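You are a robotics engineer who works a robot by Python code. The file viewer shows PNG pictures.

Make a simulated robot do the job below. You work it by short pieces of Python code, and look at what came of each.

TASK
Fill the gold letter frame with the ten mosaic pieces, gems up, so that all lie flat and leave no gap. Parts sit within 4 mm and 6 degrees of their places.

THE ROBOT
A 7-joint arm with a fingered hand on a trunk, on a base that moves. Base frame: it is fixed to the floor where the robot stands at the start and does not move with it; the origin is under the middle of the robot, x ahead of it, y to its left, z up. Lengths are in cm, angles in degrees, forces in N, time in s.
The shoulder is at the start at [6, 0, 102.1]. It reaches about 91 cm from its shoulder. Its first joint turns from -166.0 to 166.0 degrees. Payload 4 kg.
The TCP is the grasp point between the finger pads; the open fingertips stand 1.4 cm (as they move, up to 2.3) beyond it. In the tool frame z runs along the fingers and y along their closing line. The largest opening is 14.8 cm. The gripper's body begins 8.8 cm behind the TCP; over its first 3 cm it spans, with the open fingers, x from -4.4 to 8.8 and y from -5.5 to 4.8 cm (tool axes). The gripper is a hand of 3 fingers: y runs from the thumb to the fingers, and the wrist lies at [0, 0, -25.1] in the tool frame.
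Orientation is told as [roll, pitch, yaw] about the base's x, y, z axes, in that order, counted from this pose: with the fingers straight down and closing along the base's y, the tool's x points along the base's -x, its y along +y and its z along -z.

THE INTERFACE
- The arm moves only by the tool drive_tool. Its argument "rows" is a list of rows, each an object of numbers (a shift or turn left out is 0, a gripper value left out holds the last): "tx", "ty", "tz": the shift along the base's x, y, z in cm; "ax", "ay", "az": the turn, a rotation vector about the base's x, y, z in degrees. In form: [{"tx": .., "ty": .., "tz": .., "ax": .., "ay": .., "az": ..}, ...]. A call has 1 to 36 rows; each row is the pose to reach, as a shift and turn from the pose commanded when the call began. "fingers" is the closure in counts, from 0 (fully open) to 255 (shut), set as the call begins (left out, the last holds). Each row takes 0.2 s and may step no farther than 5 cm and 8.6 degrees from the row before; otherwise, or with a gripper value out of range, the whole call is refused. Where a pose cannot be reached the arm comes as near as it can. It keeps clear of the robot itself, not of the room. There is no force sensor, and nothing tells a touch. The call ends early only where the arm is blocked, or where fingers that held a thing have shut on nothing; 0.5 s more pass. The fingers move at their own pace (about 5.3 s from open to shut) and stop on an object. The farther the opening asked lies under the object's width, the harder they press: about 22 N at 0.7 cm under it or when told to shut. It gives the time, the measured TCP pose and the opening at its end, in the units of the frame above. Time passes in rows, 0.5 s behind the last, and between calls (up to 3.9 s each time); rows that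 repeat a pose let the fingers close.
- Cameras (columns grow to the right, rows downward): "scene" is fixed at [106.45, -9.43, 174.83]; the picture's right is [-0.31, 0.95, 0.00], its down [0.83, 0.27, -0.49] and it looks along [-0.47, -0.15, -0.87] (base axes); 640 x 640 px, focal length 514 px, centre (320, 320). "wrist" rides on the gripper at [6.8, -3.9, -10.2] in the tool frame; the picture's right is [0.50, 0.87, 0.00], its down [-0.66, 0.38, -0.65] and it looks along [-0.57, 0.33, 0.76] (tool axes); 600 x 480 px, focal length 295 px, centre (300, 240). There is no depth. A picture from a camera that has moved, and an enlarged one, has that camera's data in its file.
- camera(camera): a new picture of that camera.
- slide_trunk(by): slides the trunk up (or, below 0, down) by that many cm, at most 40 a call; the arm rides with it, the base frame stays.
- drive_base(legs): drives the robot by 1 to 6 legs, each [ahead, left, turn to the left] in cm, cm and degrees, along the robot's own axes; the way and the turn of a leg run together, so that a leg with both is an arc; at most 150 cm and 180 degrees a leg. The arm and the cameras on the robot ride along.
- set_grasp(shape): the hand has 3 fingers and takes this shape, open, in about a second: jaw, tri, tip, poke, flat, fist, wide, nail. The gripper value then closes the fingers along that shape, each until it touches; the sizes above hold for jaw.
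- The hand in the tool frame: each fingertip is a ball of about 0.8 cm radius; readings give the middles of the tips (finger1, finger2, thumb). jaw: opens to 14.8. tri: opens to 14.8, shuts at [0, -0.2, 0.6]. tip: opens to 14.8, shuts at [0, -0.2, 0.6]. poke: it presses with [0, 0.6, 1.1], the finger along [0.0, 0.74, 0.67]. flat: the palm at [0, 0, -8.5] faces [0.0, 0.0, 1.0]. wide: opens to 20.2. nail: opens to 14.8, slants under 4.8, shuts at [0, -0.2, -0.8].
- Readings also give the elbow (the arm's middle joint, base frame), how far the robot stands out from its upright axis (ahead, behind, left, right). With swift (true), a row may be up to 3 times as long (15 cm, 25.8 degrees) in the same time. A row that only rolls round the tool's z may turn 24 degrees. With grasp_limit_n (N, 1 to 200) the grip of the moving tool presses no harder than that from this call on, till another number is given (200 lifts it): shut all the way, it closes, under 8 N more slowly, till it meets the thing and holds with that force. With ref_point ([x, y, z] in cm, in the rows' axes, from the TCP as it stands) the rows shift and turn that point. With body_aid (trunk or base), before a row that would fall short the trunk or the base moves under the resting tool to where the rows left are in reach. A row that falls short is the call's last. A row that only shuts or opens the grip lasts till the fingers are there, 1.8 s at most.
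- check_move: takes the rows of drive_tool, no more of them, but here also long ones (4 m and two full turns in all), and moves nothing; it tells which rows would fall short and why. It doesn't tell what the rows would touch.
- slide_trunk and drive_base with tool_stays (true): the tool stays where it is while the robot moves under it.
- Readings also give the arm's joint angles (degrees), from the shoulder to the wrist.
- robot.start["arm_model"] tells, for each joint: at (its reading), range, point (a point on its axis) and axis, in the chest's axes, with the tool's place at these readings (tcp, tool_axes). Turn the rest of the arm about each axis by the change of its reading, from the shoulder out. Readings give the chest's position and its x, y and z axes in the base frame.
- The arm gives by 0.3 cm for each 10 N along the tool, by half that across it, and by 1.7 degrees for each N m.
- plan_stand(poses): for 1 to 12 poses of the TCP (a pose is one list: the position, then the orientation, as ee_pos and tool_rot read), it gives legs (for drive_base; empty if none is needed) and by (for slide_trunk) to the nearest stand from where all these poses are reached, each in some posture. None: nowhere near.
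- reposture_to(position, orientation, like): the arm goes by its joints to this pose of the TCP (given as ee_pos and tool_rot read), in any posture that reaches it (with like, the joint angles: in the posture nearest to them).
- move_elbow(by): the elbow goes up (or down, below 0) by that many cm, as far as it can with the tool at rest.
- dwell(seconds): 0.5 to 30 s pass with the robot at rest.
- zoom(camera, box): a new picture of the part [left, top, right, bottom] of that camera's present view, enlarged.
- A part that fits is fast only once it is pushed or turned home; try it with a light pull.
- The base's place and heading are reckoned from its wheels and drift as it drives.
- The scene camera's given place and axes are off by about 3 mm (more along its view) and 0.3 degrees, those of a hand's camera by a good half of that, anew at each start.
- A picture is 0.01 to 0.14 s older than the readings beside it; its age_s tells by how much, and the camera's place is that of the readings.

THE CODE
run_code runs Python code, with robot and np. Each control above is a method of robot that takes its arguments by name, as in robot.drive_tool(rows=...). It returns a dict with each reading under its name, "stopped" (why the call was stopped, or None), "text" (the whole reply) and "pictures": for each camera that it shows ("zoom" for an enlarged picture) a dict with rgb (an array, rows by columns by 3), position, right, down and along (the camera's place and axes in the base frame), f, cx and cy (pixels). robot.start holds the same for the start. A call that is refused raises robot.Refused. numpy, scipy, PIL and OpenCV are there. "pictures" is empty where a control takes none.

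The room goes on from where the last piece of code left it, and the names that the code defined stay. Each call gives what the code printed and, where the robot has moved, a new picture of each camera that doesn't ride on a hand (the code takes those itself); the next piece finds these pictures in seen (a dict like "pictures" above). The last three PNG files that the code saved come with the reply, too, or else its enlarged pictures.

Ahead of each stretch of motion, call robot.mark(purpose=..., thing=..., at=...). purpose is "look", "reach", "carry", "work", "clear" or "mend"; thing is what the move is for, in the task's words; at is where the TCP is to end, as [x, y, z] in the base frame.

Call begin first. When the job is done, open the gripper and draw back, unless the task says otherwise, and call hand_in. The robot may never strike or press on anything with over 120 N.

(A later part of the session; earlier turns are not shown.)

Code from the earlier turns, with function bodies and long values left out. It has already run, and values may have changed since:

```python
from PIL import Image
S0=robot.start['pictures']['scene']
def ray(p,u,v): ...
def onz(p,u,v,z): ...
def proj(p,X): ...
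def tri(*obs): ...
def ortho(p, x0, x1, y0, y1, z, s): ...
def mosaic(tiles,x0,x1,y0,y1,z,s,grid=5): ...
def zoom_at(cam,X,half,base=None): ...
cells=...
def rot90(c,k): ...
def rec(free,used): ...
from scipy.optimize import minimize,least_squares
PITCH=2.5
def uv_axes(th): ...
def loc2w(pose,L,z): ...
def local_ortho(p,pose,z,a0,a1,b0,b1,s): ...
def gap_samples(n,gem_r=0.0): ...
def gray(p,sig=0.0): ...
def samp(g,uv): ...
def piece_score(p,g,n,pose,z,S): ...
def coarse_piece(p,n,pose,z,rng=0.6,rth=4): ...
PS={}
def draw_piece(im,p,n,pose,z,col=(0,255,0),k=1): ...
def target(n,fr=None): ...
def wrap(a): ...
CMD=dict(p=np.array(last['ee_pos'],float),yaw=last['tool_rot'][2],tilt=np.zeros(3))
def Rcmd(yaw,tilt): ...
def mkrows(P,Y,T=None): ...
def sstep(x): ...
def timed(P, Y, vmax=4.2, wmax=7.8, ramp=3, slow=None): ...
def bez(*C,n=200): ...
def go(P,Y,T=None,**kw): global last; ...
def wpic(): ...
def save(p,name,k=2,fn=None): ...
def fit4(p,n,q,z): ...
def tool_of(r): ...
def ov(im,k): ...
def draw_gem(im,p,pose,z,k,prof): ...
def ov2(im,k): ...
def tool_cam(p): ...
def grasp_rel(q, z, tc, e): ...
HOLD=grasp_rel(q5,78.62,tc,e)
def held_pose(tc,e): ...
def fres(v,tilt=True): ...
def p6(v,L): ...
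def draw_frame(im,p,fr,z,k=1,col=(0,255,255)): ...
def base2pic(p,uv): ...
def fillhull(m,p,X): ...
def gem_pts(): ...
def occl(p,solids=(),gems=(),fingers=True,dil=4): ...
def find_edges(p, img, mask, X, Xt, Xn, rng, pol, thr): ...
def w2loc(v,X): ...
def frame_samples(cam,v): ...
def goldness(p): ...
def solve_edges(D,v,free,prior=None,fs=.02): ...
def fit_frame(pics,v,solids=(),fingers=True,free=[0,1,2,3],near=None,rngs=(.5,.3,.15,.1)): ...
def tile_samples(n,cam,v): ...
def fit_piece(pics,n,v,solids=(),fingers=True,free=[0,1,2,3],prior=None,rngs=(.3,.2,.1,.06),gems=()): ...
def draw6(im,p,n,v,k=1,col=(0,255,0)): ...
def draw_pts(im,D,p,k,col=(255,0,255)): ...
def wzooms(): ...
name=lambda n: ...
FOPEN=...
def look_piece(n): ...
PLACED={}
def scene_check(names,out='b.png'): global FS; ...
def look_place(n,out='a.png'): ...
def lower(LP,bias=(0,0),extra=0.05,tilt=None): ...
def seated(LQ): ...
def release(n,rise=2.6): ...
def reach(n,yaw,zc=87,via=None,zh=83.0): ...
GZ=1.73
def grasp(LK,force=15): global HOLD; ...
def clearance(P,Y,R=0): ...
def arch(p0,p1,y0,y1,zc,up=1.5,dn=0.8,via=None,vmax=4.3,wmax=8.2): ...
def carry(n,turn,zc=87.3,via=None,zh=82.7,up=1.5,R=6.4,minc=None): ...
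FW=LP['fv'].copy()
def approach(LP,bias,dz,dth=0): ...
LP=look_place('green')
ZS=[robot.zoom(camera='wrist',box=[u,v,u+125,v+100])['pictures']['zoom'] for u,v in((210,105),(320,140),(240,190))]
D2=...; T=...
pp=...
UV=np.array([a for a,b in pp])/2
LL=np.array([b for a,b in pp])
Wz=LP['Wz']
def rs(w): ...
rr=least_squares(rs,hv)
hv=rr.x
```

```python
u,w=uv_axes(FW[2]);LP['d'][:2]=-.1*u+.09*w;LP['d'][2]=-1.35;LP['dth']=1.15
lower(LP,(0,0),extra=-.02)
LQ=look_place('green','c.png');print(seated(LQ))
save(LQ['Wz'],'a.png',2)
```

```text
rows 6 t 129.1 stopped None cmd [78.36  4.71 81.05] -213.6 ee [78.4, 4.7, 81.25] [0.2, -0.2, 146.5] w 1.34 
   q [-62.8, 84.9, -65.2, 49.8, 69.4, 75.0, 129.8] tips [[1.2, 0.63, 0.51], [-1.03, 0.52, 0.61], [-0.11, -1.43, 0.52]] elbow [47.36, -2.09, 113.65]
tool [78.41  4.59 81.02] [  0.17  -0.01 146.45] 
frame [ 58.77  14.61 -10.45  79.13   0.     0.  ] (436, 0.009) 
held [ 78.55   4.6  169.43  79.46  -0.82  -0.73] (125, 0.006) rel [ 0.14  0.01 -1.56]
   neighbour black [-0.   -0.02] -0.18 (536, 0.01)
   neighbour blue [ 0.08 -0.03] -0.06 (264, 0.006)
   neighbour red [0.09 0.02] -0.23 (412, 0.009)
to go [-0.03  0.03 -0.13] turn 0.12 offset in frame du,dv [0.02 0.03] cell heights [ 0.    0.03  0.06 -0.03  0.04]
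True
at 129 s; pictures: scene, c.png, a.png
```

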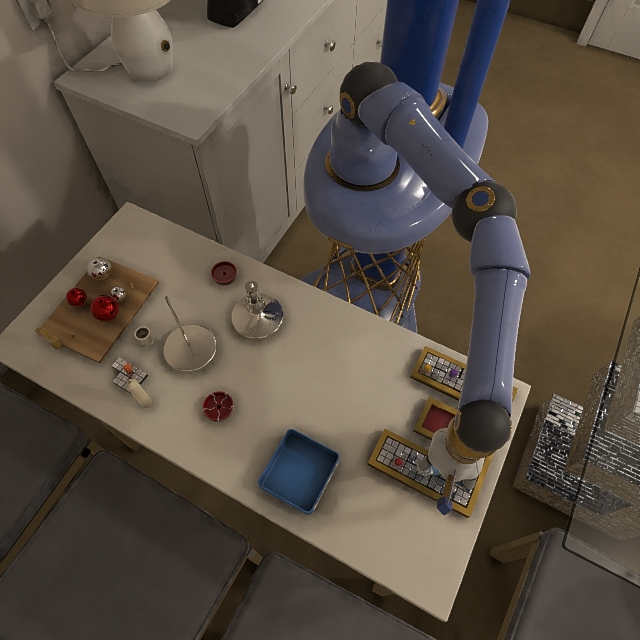

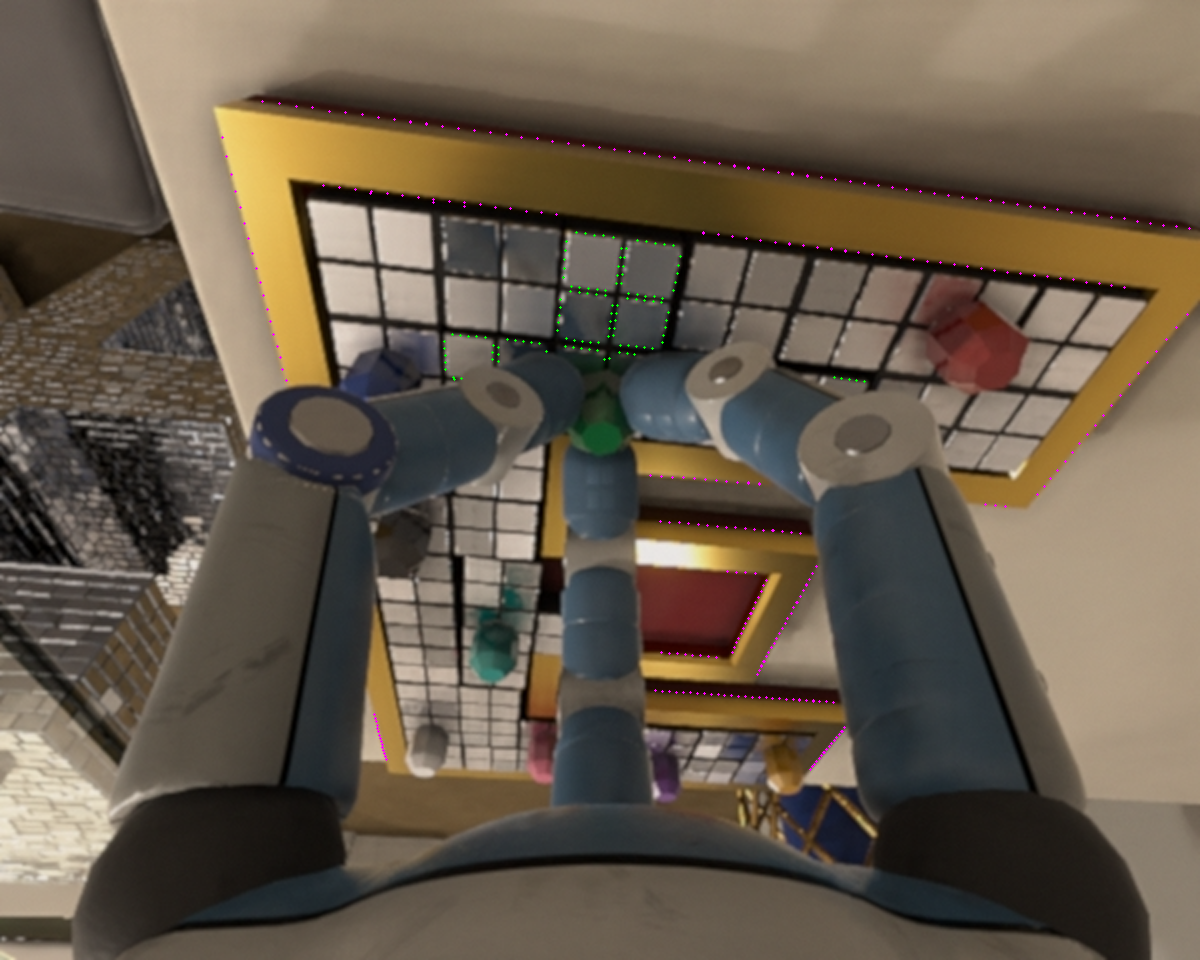

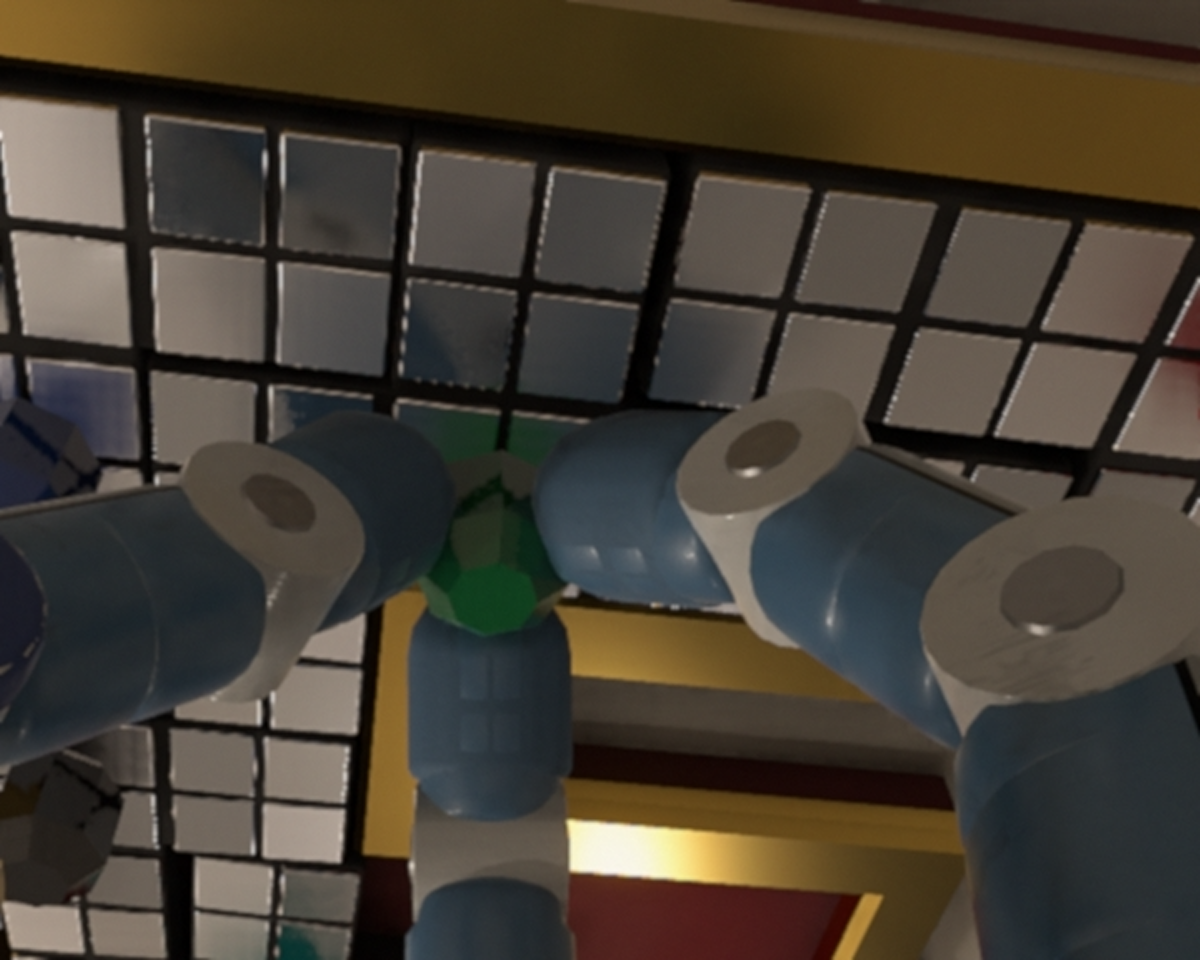

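```python
release('green');PLACED['green']=np.zeros(3)
n='orange';OFFC=np.array([-.2,.2]);H=np.r_[PS[n][:2]+OFFC,91]
P,Y=arch(CMD['p'],H,CMD['yaw'],PS[n][2]-247.5-.2,98,up=.3,dn=3,via=[(85,-42)])
print(len(P),clearance(P,Y));tx=robot.check_move(rows=mkrows(P,Y))['text'];assert tx.startswith('every row'),tx
robot.mark(purpose='reach',thing=name(n),at=[*H[:2].round(2).tolist(),80.4])
go(P,Y,fingers=203)
LK=look_piece('orange')
W=wpic();save(W,'c.png')
scene_check(list(PLACED))
```

```text
rows 6 t 131.8 stopped None cmd [78.36  4.71 83.65] -213.6 ee [78.28, 4.73, 84.02] [0.2, -0.1, 146.5] w 2.32 
   q [-63.4, 82.1, -65.6, 51.0, 67.9, 76.7, 129.5] tips [[1.71, 1.0, 0.58], [-1.68, 1.01, 0.59], [0.04, -1.97, 0.58]] elbow [47.16, -2.04, 115.62]
21 {'rod': 3.9, 'finial': 16.9, 'candle': 3.3, 'bauble': 17.4, 'bauble2': 8.1, 'cup': 7.8}
rows 21 t 136.3 stopped None cmd [ 78.06 -59.44  91.  ] -260.0 ee [78.1, -59.45, 91.36] [0.0, 0.1, 100.3] w 2.96 
   q [-1.4, 78.0, -71.4, 47.4, 68.5, 84.8, 115.9] tips [[1.99, 1.25, 0.61], [-1.99, 1.16, 0.63], [0.08, -2.25, 0.6]] elbow [56.56, -35.61, 118.24]
orange score 0.33 [ 77.74 -59.54 -12.68  78.88   0.     0.  ] (338, 0.008) rel [ -0.37   0.17 -12.35] dyaw -113.0 in cmd [ 77.69 -59.27  78.65] scene [ 78.26 -59.64 -12.3 ]
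frame [ 58.91  14.69 -10.19  79.1    0.     0.  ] (913, 0.019)
   white du,dv,dth [-0.08 -0.04 -0.14] (264, 0.007) 0.42
   pink du,dv,dth [-0.18 -0.06 -0.24] (345, 0.009) 0.43
   purple du,dv,dth [ 0.1  -0.11  0.14] (266, 0.006) 0.39
   yellow du,dv,dth [0.09 0.06 0.11] (185, 0.009) 0.37
   black du,dv,dth [-0.04  0.02 -0.02] (350, 0.01) 0.45
   teal du,dv,dth [ 0.1   0.06 -2.16] (268, 0.01) 0.44
   blue du,dv,dth [ 0.03 -0.02  0.1 ] (352, 0.006) 0.49
   red du,dv,dth [ 0.02  0.06 -0.06] (438, 0.01) 0.43
   green du,dv,dth [-0.05 -0.03 -0.24] (355, 0.005) 0.46
at 136 s; pictures: scene, a.png, c.png, b.png
```

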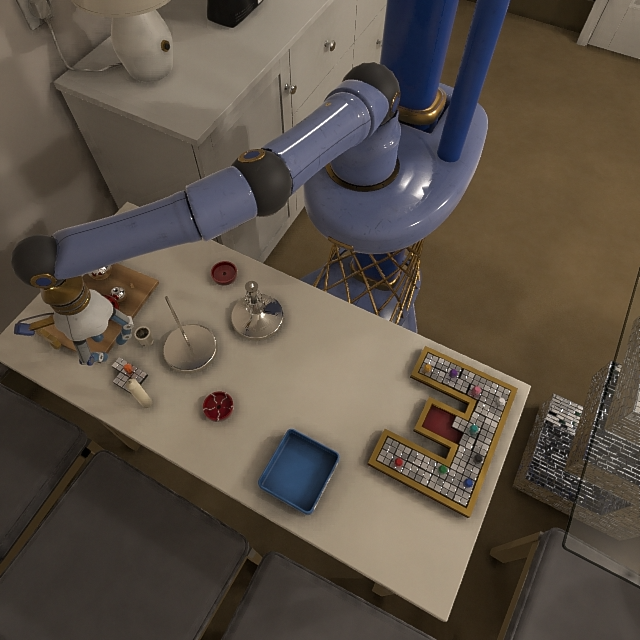

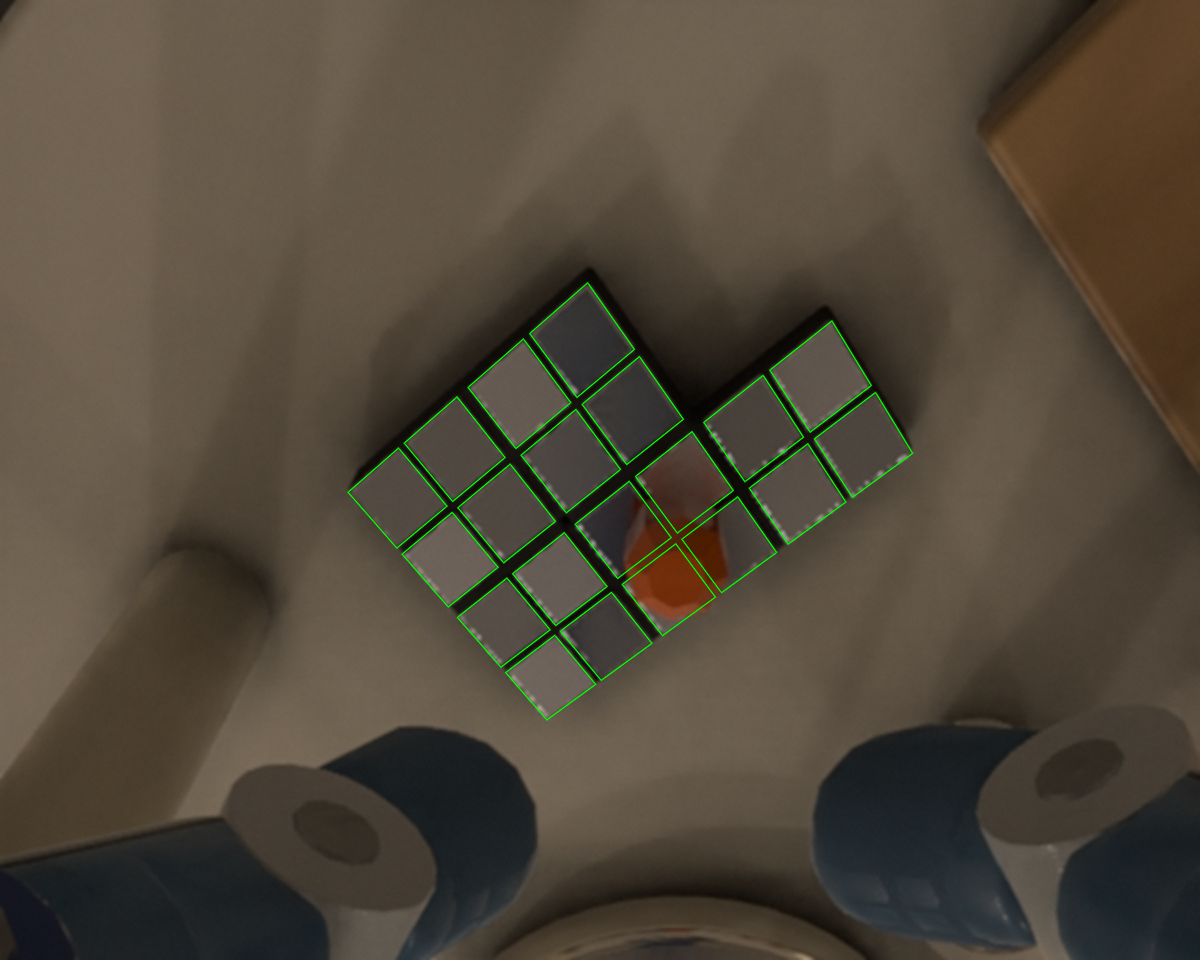

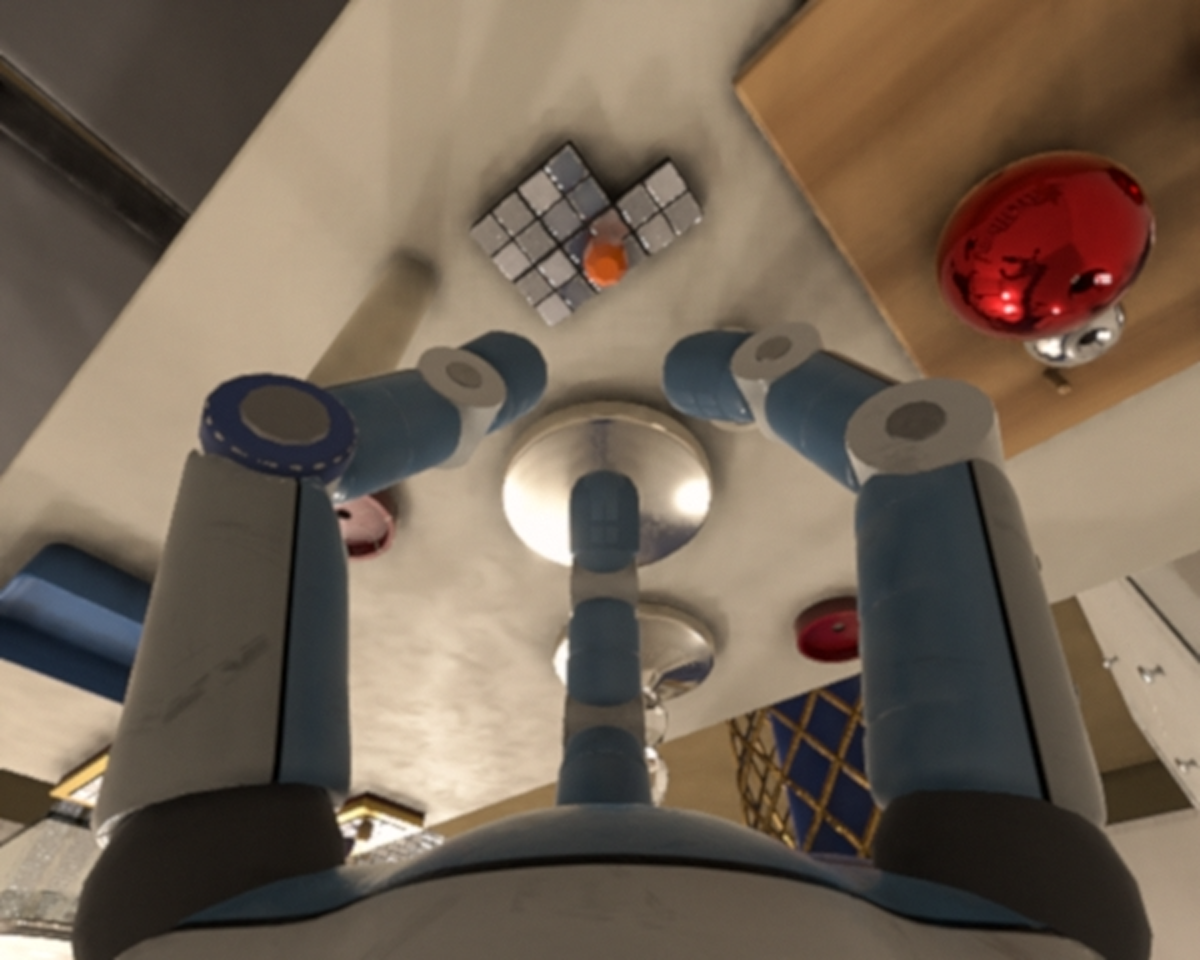

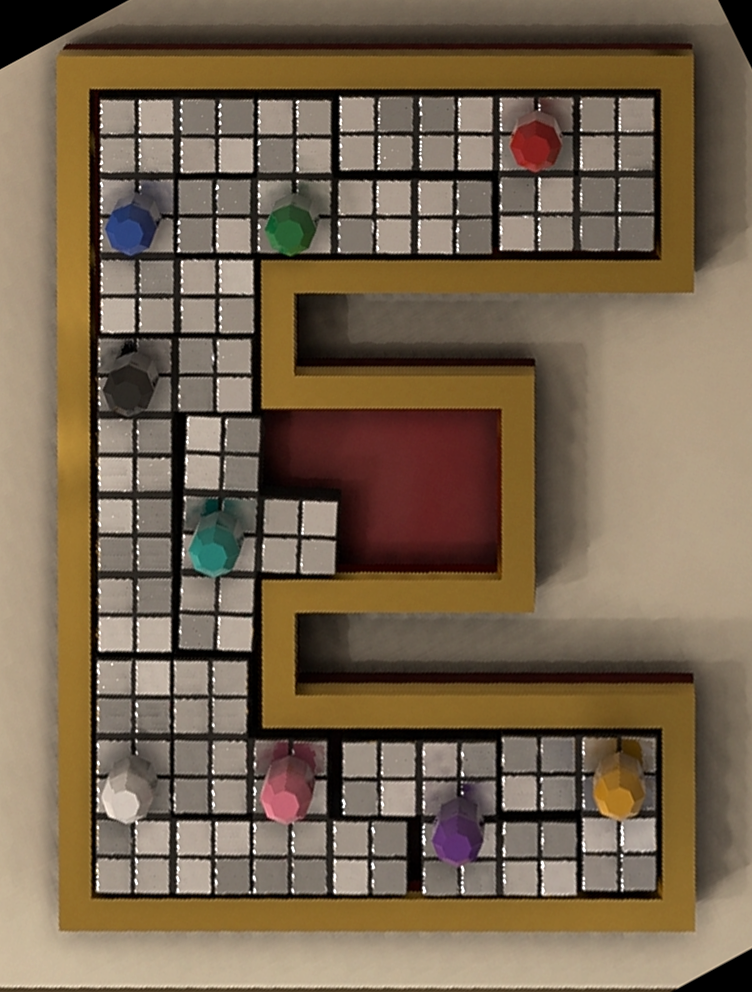

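```python
def grasp(LK,force=15):
    n=LK['n'];p0=CMD['p'].copy();G=LK['G']+[0,0,GZ-1.63+.05];y0=CMD['yaw']
    ab=((.4,.06),(.8,.2),(1,.38),(1,.56),(1,.73),(1,.87),(1,.96),(1,1))
    P=[np.r_[p0[:2]+(G-p0)[:2]*a,p0[2]+(G-p0)[2]*b] for a,b in ab]
    r=go(P,[y0+(LK['yaw']-y0)*a for a,b in ab])
    W=wpic();tc,Rt,e=tool_cam(W)
    q0=np.r_[tc[:2],e[2]+LK['dth']];z0=tc[2]-GZ
    Wz=zoom_at('wrist',loc2w(q0,np.mean(cells[n],0)*PITCH,z0),110,W)
    q,s=coarse_piece(Wz,n,q0,z0,.36,2)
    v,st,D=fit_piece([Wz],n,[*q,z0,0,0],fingers=FOPEN,rngs=(.2,.1,.06))
    d=v[[0,1,3]]-tc+[0,0,GZ];print('at gem',round(s,2),st,d,wrap(v[2]-e[2]))
    if r['stopped'] or st[0]<90 or st[1]>.015 or np.abs(d).max()>.5:
        save(Wz,'a.png',2,lambda im,k:draw6(im,Wz,n,v,k));raise RuntimeError('piece not where expected')
    r=go([CMD['p']+d]*4,[CMD['yaw']]*4,fingers=255,grasp_limit_n=force)
    global HOLD
    HOLD=dict(n=n,d=np.array([-.02,.08,-GZ+.06]),dth=v[2]-e[2])
    assert 0.8<r['width']<1.9 and not r['stopped']
grasp(LK,force=15)
FW=np.array([58.72,14.62,-10.43,79.22,0,0]);OFFT=np.array([-.12,-.2])
carry('orange',182,zc=98.5,via=[(86,-42)],zh=82.6,up=13.5,R=5.3)
LP=look_place('orange')
```

```text
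rows 8 t 138.1 stopped None cmd [ 77.69 -59.27  80.43] -260.5 ee [77.7, -59.26, 80.78] [0.1, 0.0, 99.6] w 2.96 
   q [-1.6, 86.6, -67.7, 48.9, 72.3, 75.8, 115.1] tips [[1.99, 1.25, 0.61], [-1.99, 1.16, 0.63], [0.08, -2.25, 0.6]] elbow [56.77, -35.29, 112.84]
at gem 0.13 (202, 0.006) [ 0.12 -0.07 -0.03] -112.40915139759356
rows 4 t 139.4 stopped None cmd [ 77.81 -59.34  80.4 ] -260.5 ee [77.72, -59.31, 80.67] [0.0, 0.0, 99.6] w 1.03 
   q [-1.3, 86.7, -67.7, 48.5, 72.2, 75.8, 115.2] tips [[1.06, 0.77, 0.65], [-1.33, 0.72, 0.57], [0.02, -1.21, 0.58]] elbow [56.93, -35.58, 112.58]
{'rod': 4.2, 'finial': 14.9, 'candle': 0.4, 'bauble': 14.7, 'bauble2': 3.7, 'cup': 0.0}
rows 30 t 145.8 stopped None cmd [70.54  3.33 82.6 ] -77.9 ee [70.44, 3.47, 82.93] [-0.1, 0.1, -78.1] w 1.04 
   q [-70.6, 65.4, -46.0, 79.8, 51.6, 56.8, -10.1] tips [[1.1, 0.63, 0.59], [-1.31, 0.78, 0.49], [0.02, -1.21, 0.58]] elbow [42.34, -0.47, 123.75]
tool [70.44  3.34 82.78] [ -0.11   0.26 -78.11] 
frame [ 58.74  14.78 -10.52  79.36   0.     0.  ] (220, 0.007) 
held [  70.68    3.28 -191.62   81.06   -0.23   -0.84] (155, 0.006) rel [ 0.25 -0.07 -1.72]
   neighbour black [0.01 0.14] -0.17 (336, 0.006)
   neighbour teal [0.15 0.18] -2.24 (350, 0.006)
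   neighbour green [0.02 0.08] -0.29 (273, 0.006)
to go [-0.04  0.4  -1.5 ] turn 1.1 offset in frame du,dv [0.38 0.11] cell heights [ 0.    0.   -0.   -0.04 -0.04]
at 146 s; pictures: scene, a.png
```

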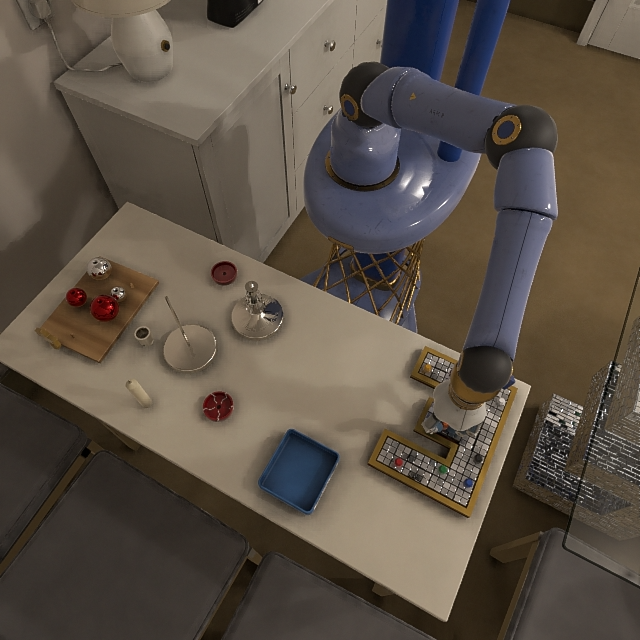

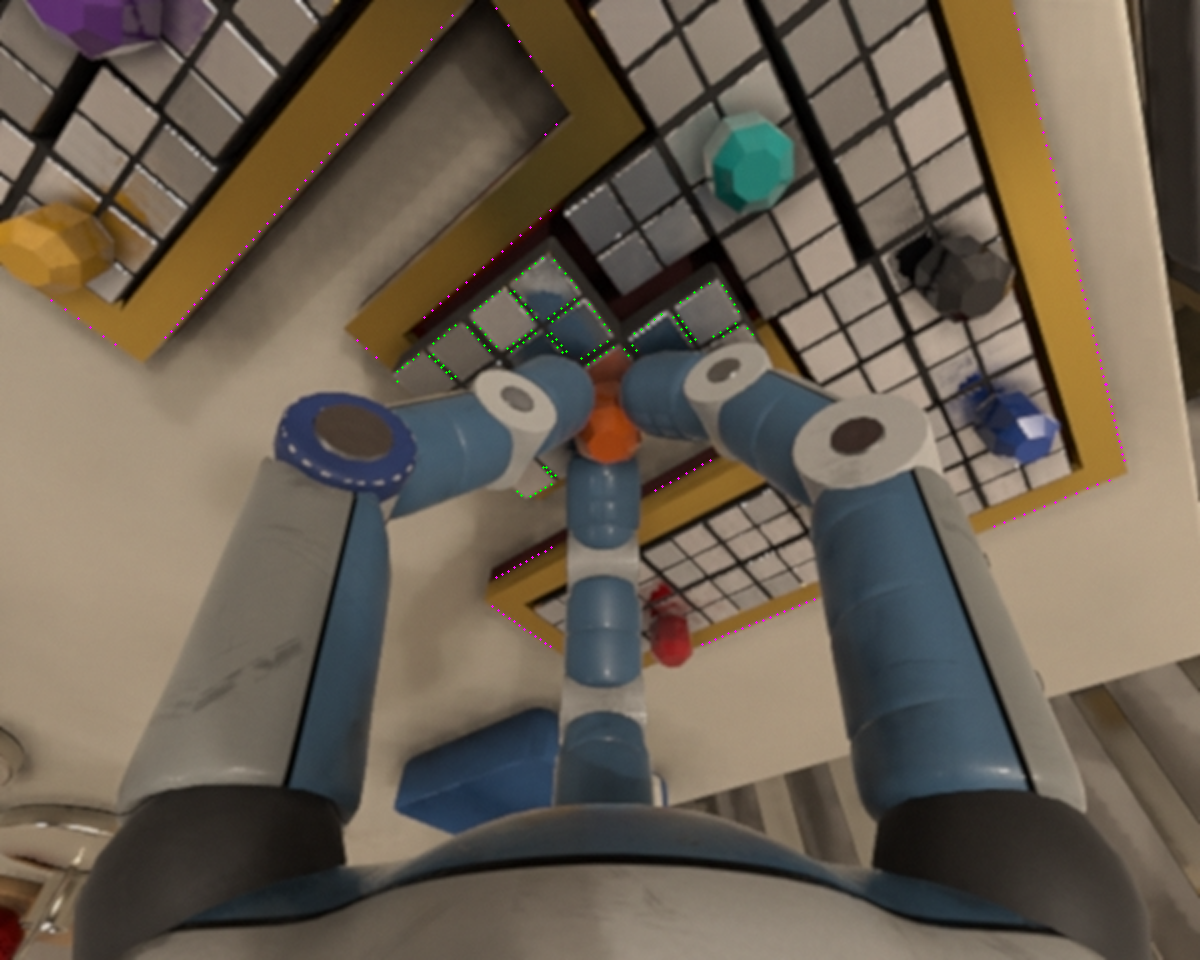

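```python
FW=LP['fv'].copy()
approach(LP,(.29,.03),-.63)
LP=look_place('orange')
save(LP['Wz'],'b.png',2)
```

```text
rows 2 t 146.5 stopped None cmd [70.47  3.43 81.97] -76.8 ee [70.41, 3.51, 82.27] [0.2, 0.1, -76.8] w 1.04 
   q [-70.5, 65.8, -45.3, 80.1, 51.8, 55.7, -11.4] tips [[1.1, 0.63, 0.59], [-1.31, 0.78, 0.49], [0.02, -1.21, 0.58]] elbow [42.12, -0.4, 123.61]
tool [70.52  3.53 82.04] [  0.29   0.24 -76.76] 
frame [ 58.92  14.82 -10.45  79.27   0.     0.  ] (247, 0.009) 
held [  70.79    3.47 -190.13   80.31   -0.27   -1.25] (155, 0.006) rel [ 0.26 -0.06 -1.73]
   neighbour black [0.02 0.12] -0.19 (324, 0.006)
   neighbour teal [0.15 0.15] -2.2 (351, 0.005)
   neighbour green [0.03 0.08] -0.3 (271, 0.006)
to go [ 0.05  0.26 -0.85] turn -0.31 offset in frame du,dv [0.27 0.  ] cell heights [ 0.    0.   -0.   -0.06 -0.05]
at 147 s; pictures: scene, a.png, b.png
```

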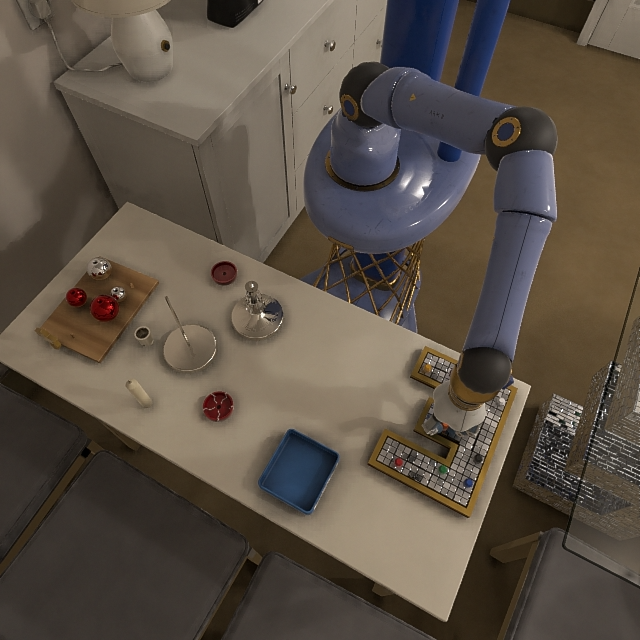

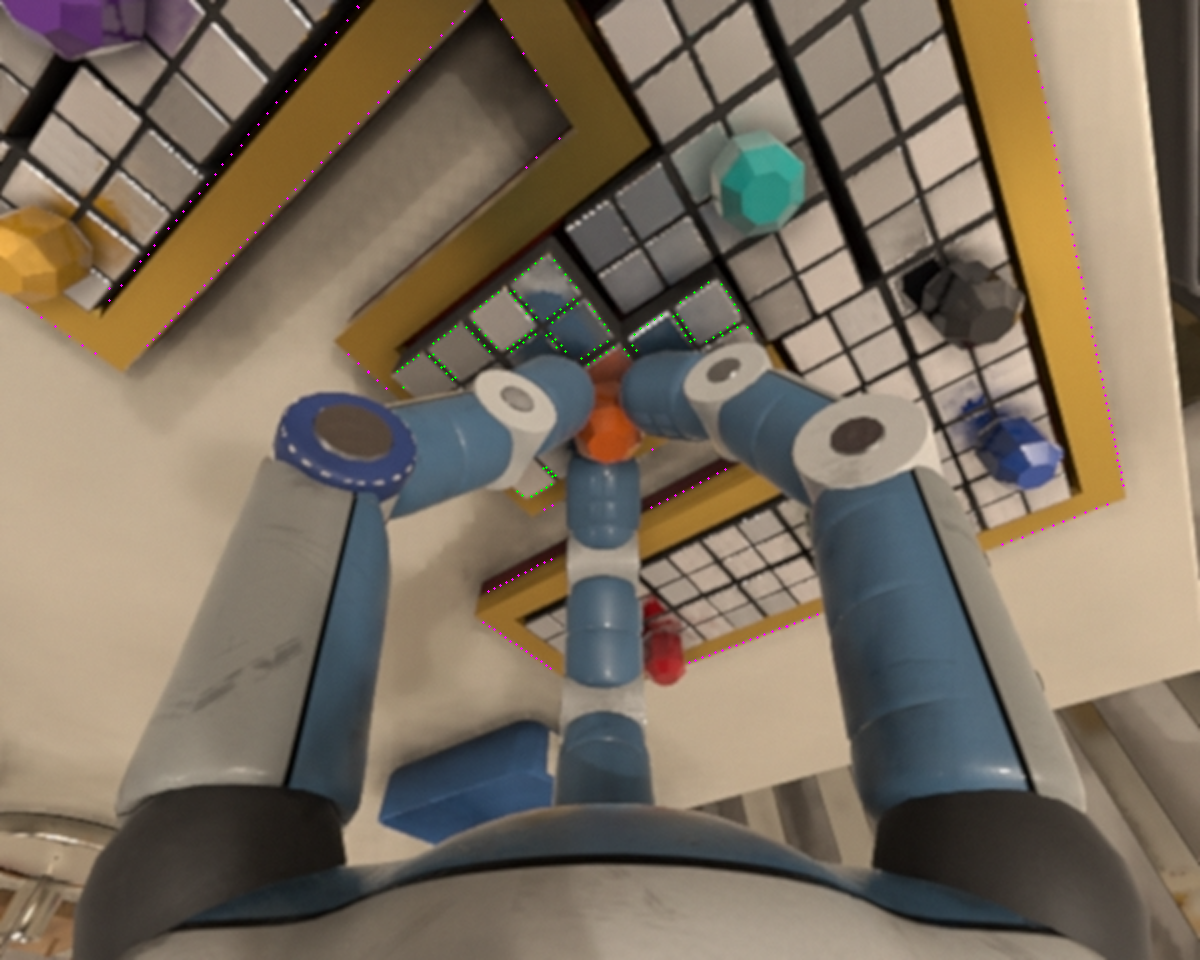

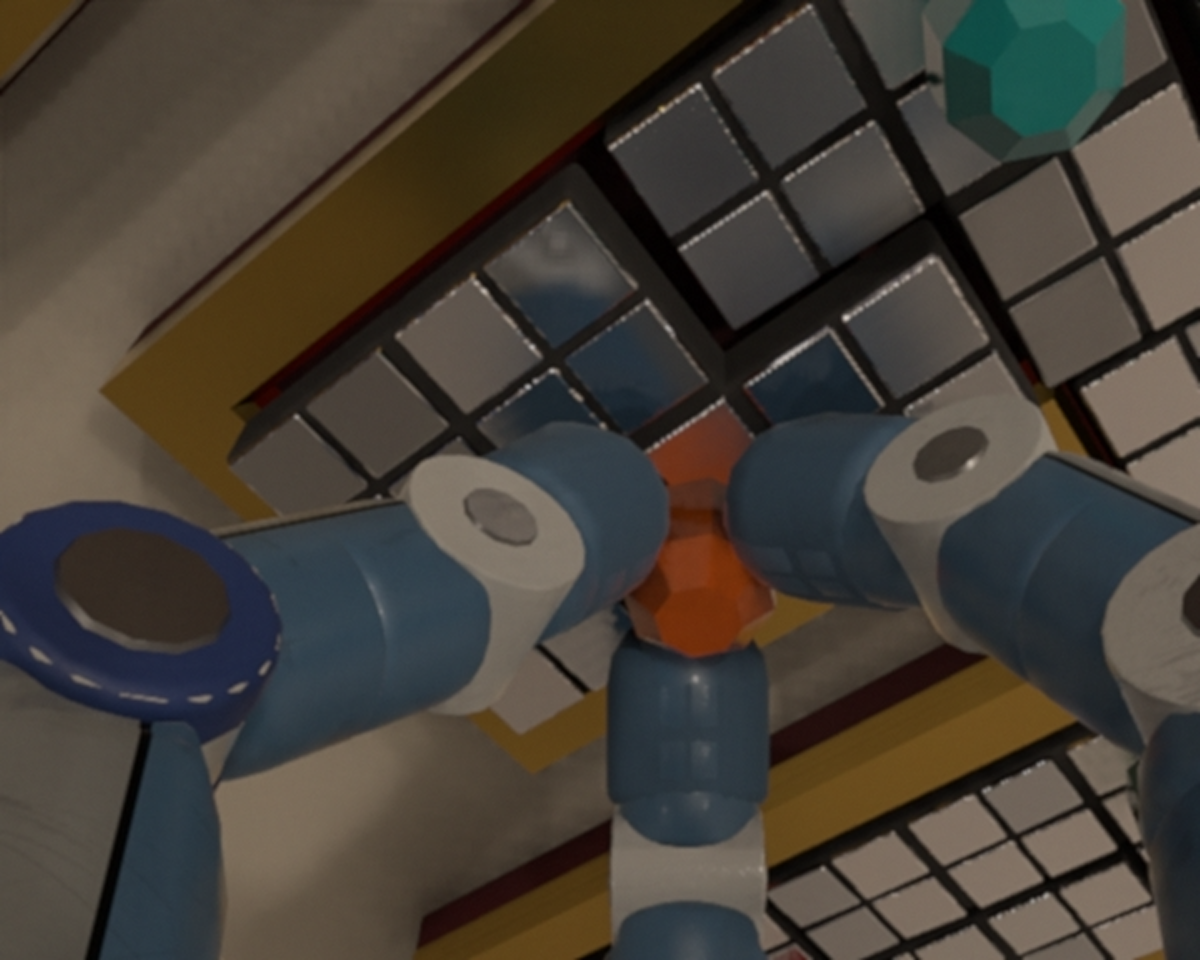

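```python
u,w=uv_axes(FW[2]);p0=CMD['p'].copy();d=np.r_[-.27*u+.03*w,0]
P=[p0+d*a+[0,0,z] for a,z in((.6,0),(1,-.05),(1,-.2),(1,-.45),(1,-.68),(1,-.8))]
go(P,[CMD['yaw']-.3]*len(P))
LQ=look_place('orange');print(seated(LQ))
save(LQ['Wz'],'b.png',2)
```

```text
rows 6 t 148.1 stopped None cmd [70.55  3.69 81.17] -77.1 ee [70.54, 3.77, 81.43] [0.2, 0.1, -76.8] w 1.04 
   q [-70.1, 66.8, -44.7, 79.1, 51.9, 55.2, -10.9] tips [[1.1, 0.63, 0.59], [-1.31, 0.78, 0.49], [0.02, -1.21, 0.58]] elbow [42.97, -0.16, 123.18]
tool [70.47  3.79 81.26] [  0.18   0.24 -76.76] 
frame [ 58.73  14.82 -10.41  79.32   0.     0.  ] (230, 0.007) 
held [  70.72    3.74 -189.96   79.56   -0.01   -0.64] (154, 0.005) rel [ 0.25 -0.06 -1.7 ]
   neighbour black [0.01 0.13] -0.16 (304, 0.006)
   neighbour teal [0.07 0.14] -0.32 (321, 0.006)
   neighbour green [0.02 0.09] -0.32 (273, 0.006)
to go [-0.06 -0.01 -0.04] turn -0.45 offset in frame du,dv [-0.02  0.05] cell heights [ 0.   -0.    0.   -0.03 -0.03]
True
at 148 s; pictures: scene, a.png, b.png
```

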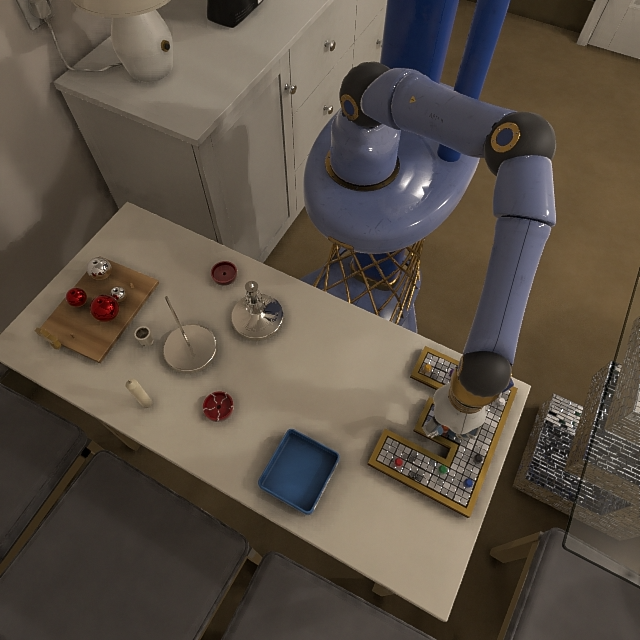

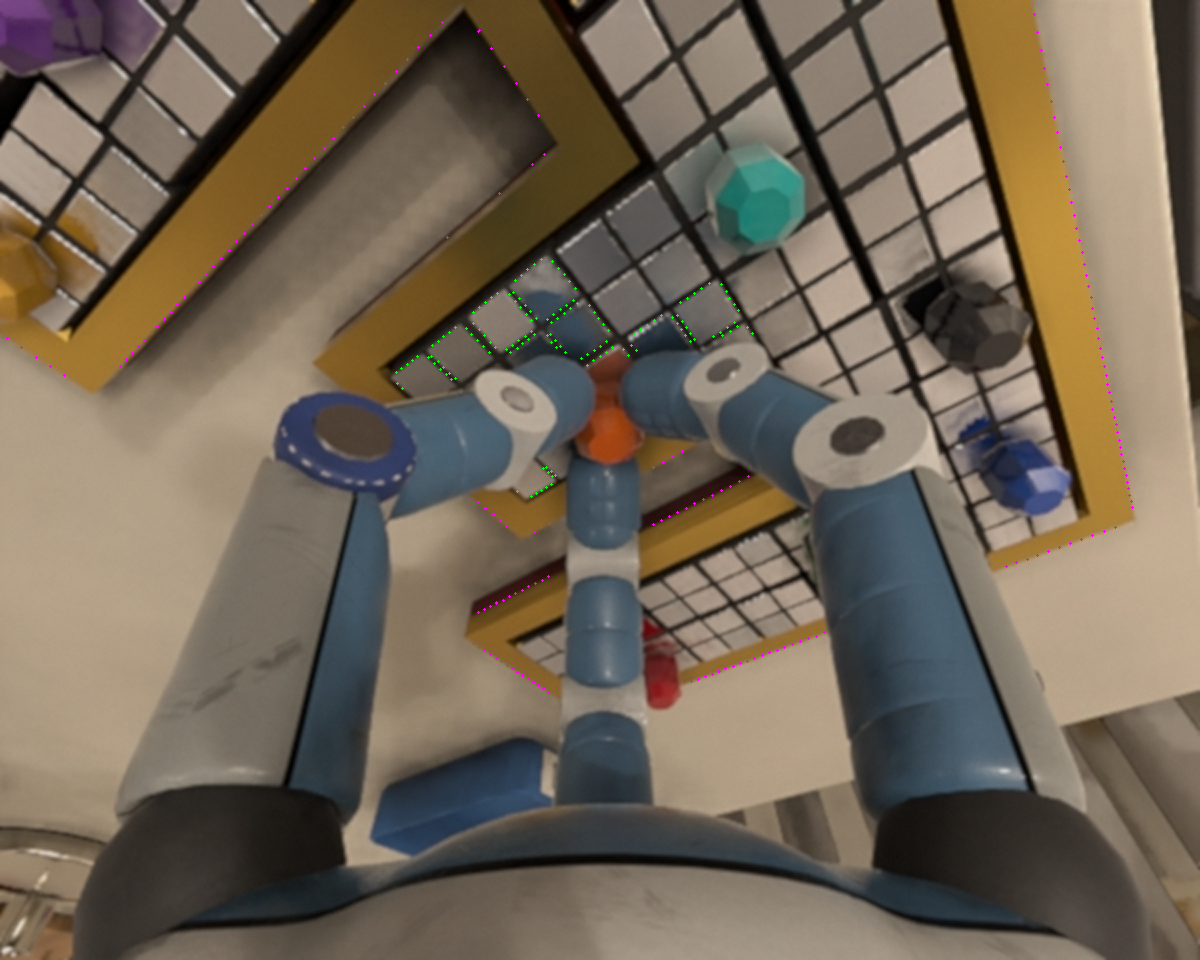

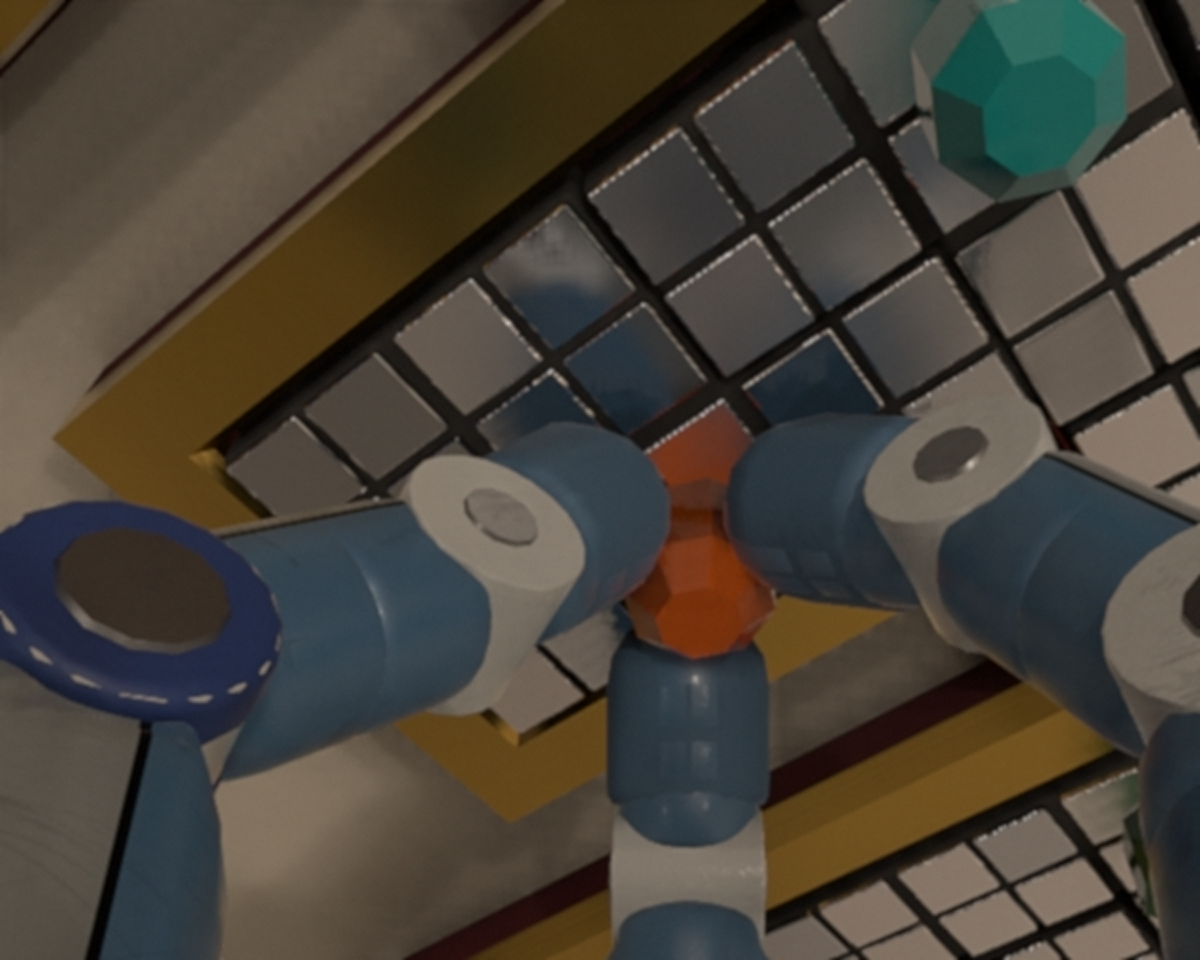

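```python
release('orange');PLACED['orange']=np.zeros(3)
p0=CMD['p'].copy();H=np.array([58,4,99.])
D=bez(p0,p0+[0,0,9],H)
P,Y=timed(D,np.full(len(D),CMD['yaw']),vmax=2.2,ramp=1.5)
robot.mark(purpose='clear',thing='gold letter frame',at=H.tolist())
go(P,Y,fingers=0)
```

```text
rows 6 t 150.5 stopped None cmd [70.55  3.69 83.77] -77.1 ee [70.41, 3.7, 83.84] [0.3, 0.2, -76.8] w 2.31 
   q [-71.5, 64.7, -47.1, 79.8, 51.7, 57.8, -11.0] tips [[1.74, 0.95, 0.57], [-1.81, 0.98, 0.67], [0.02, -2.02, 0.59]] elbow [41.83, -0.34, 124.27]
rows 11 t 153.2 stopped None cmd [58.  4. 99.] -77.1 ee [58.01, 3.85, 99.28] [0.3, 0.2, -76.8] w 14.82 
   q [-96.7, 39.4, -60.9, 102.5, 39.1, 61.7, -2.4] tips [[7.05, 4.12, 0.61], [-7.13, 4.14, 0.56], [-0.03, -8.16, 0.63]] elbow [29.1, -3.74, 136.91]
at 153 s; pictures: scene
```

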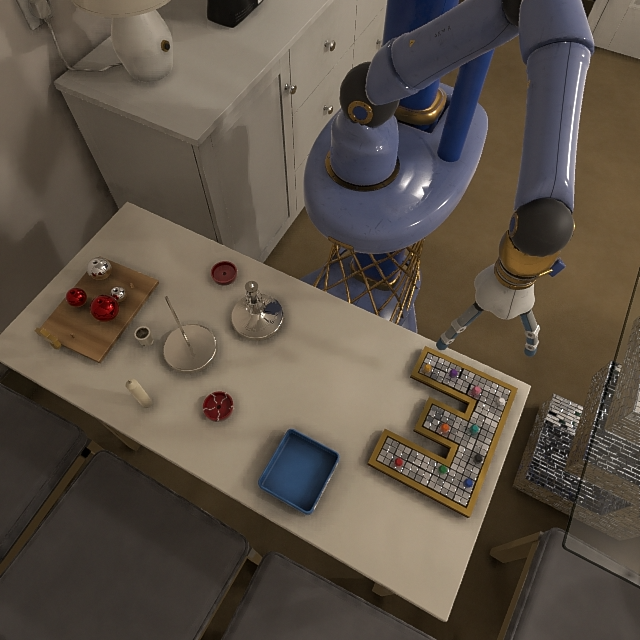

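```python
scene_check(list(PLACED))
r=robot.camera(camera='wrist');W=r['pictures']['wrist'];save(W,'a.png')
S1=robot.camera(camera='scene')['pictures']['scene']
Image.fromarray(np.vstack([S0['rgb'][190:530,0:540],S1['rgb'][190:530,0:540]])).resize((1080,1360),Image.LANCZOS).save('c.png')
```

```text
frame [ 58.92  14.68 -10.06  79.1    0.     0.  ] (741, 0.023)
   white du,dv,dth [-0.08 -0.05 -0.28] (264, 0.007) 0.42
   pink du,dv,dth [-0.18 -0.08 -0.38] (345, 0.009) 0.44
   purple du,dv,dth [ 0.1  -0.14  0.  ] (266, 0.006) 0.39
   yellow du,dv,dth [ 0.09  0.01 -0.03] (185, 0.01) 0.31
   black du,dv,dth [-0.01  0.01 -0.15] (350, 0.01) 0.45
   teal du,dv,dth [ 0.04  0.02 -0.43] (270, 0.009) 0.42
   blue du,dv,dth [ 0.07 -0.02 -0.03] (352, 0.008) 0.48
   red du,dv,dth [ 0.07  0.02 -0.2 ] (438, 0.01) 0.42
   green du,dv,dth [-0.   -0.05 -0.37] (355, 0.005) 0.46
   orange du,dv,dth [-0.01 -0.07  0.04] (351, 0.006) 0.31
at 153 s; pictures: b.png, a.png, c.png
```

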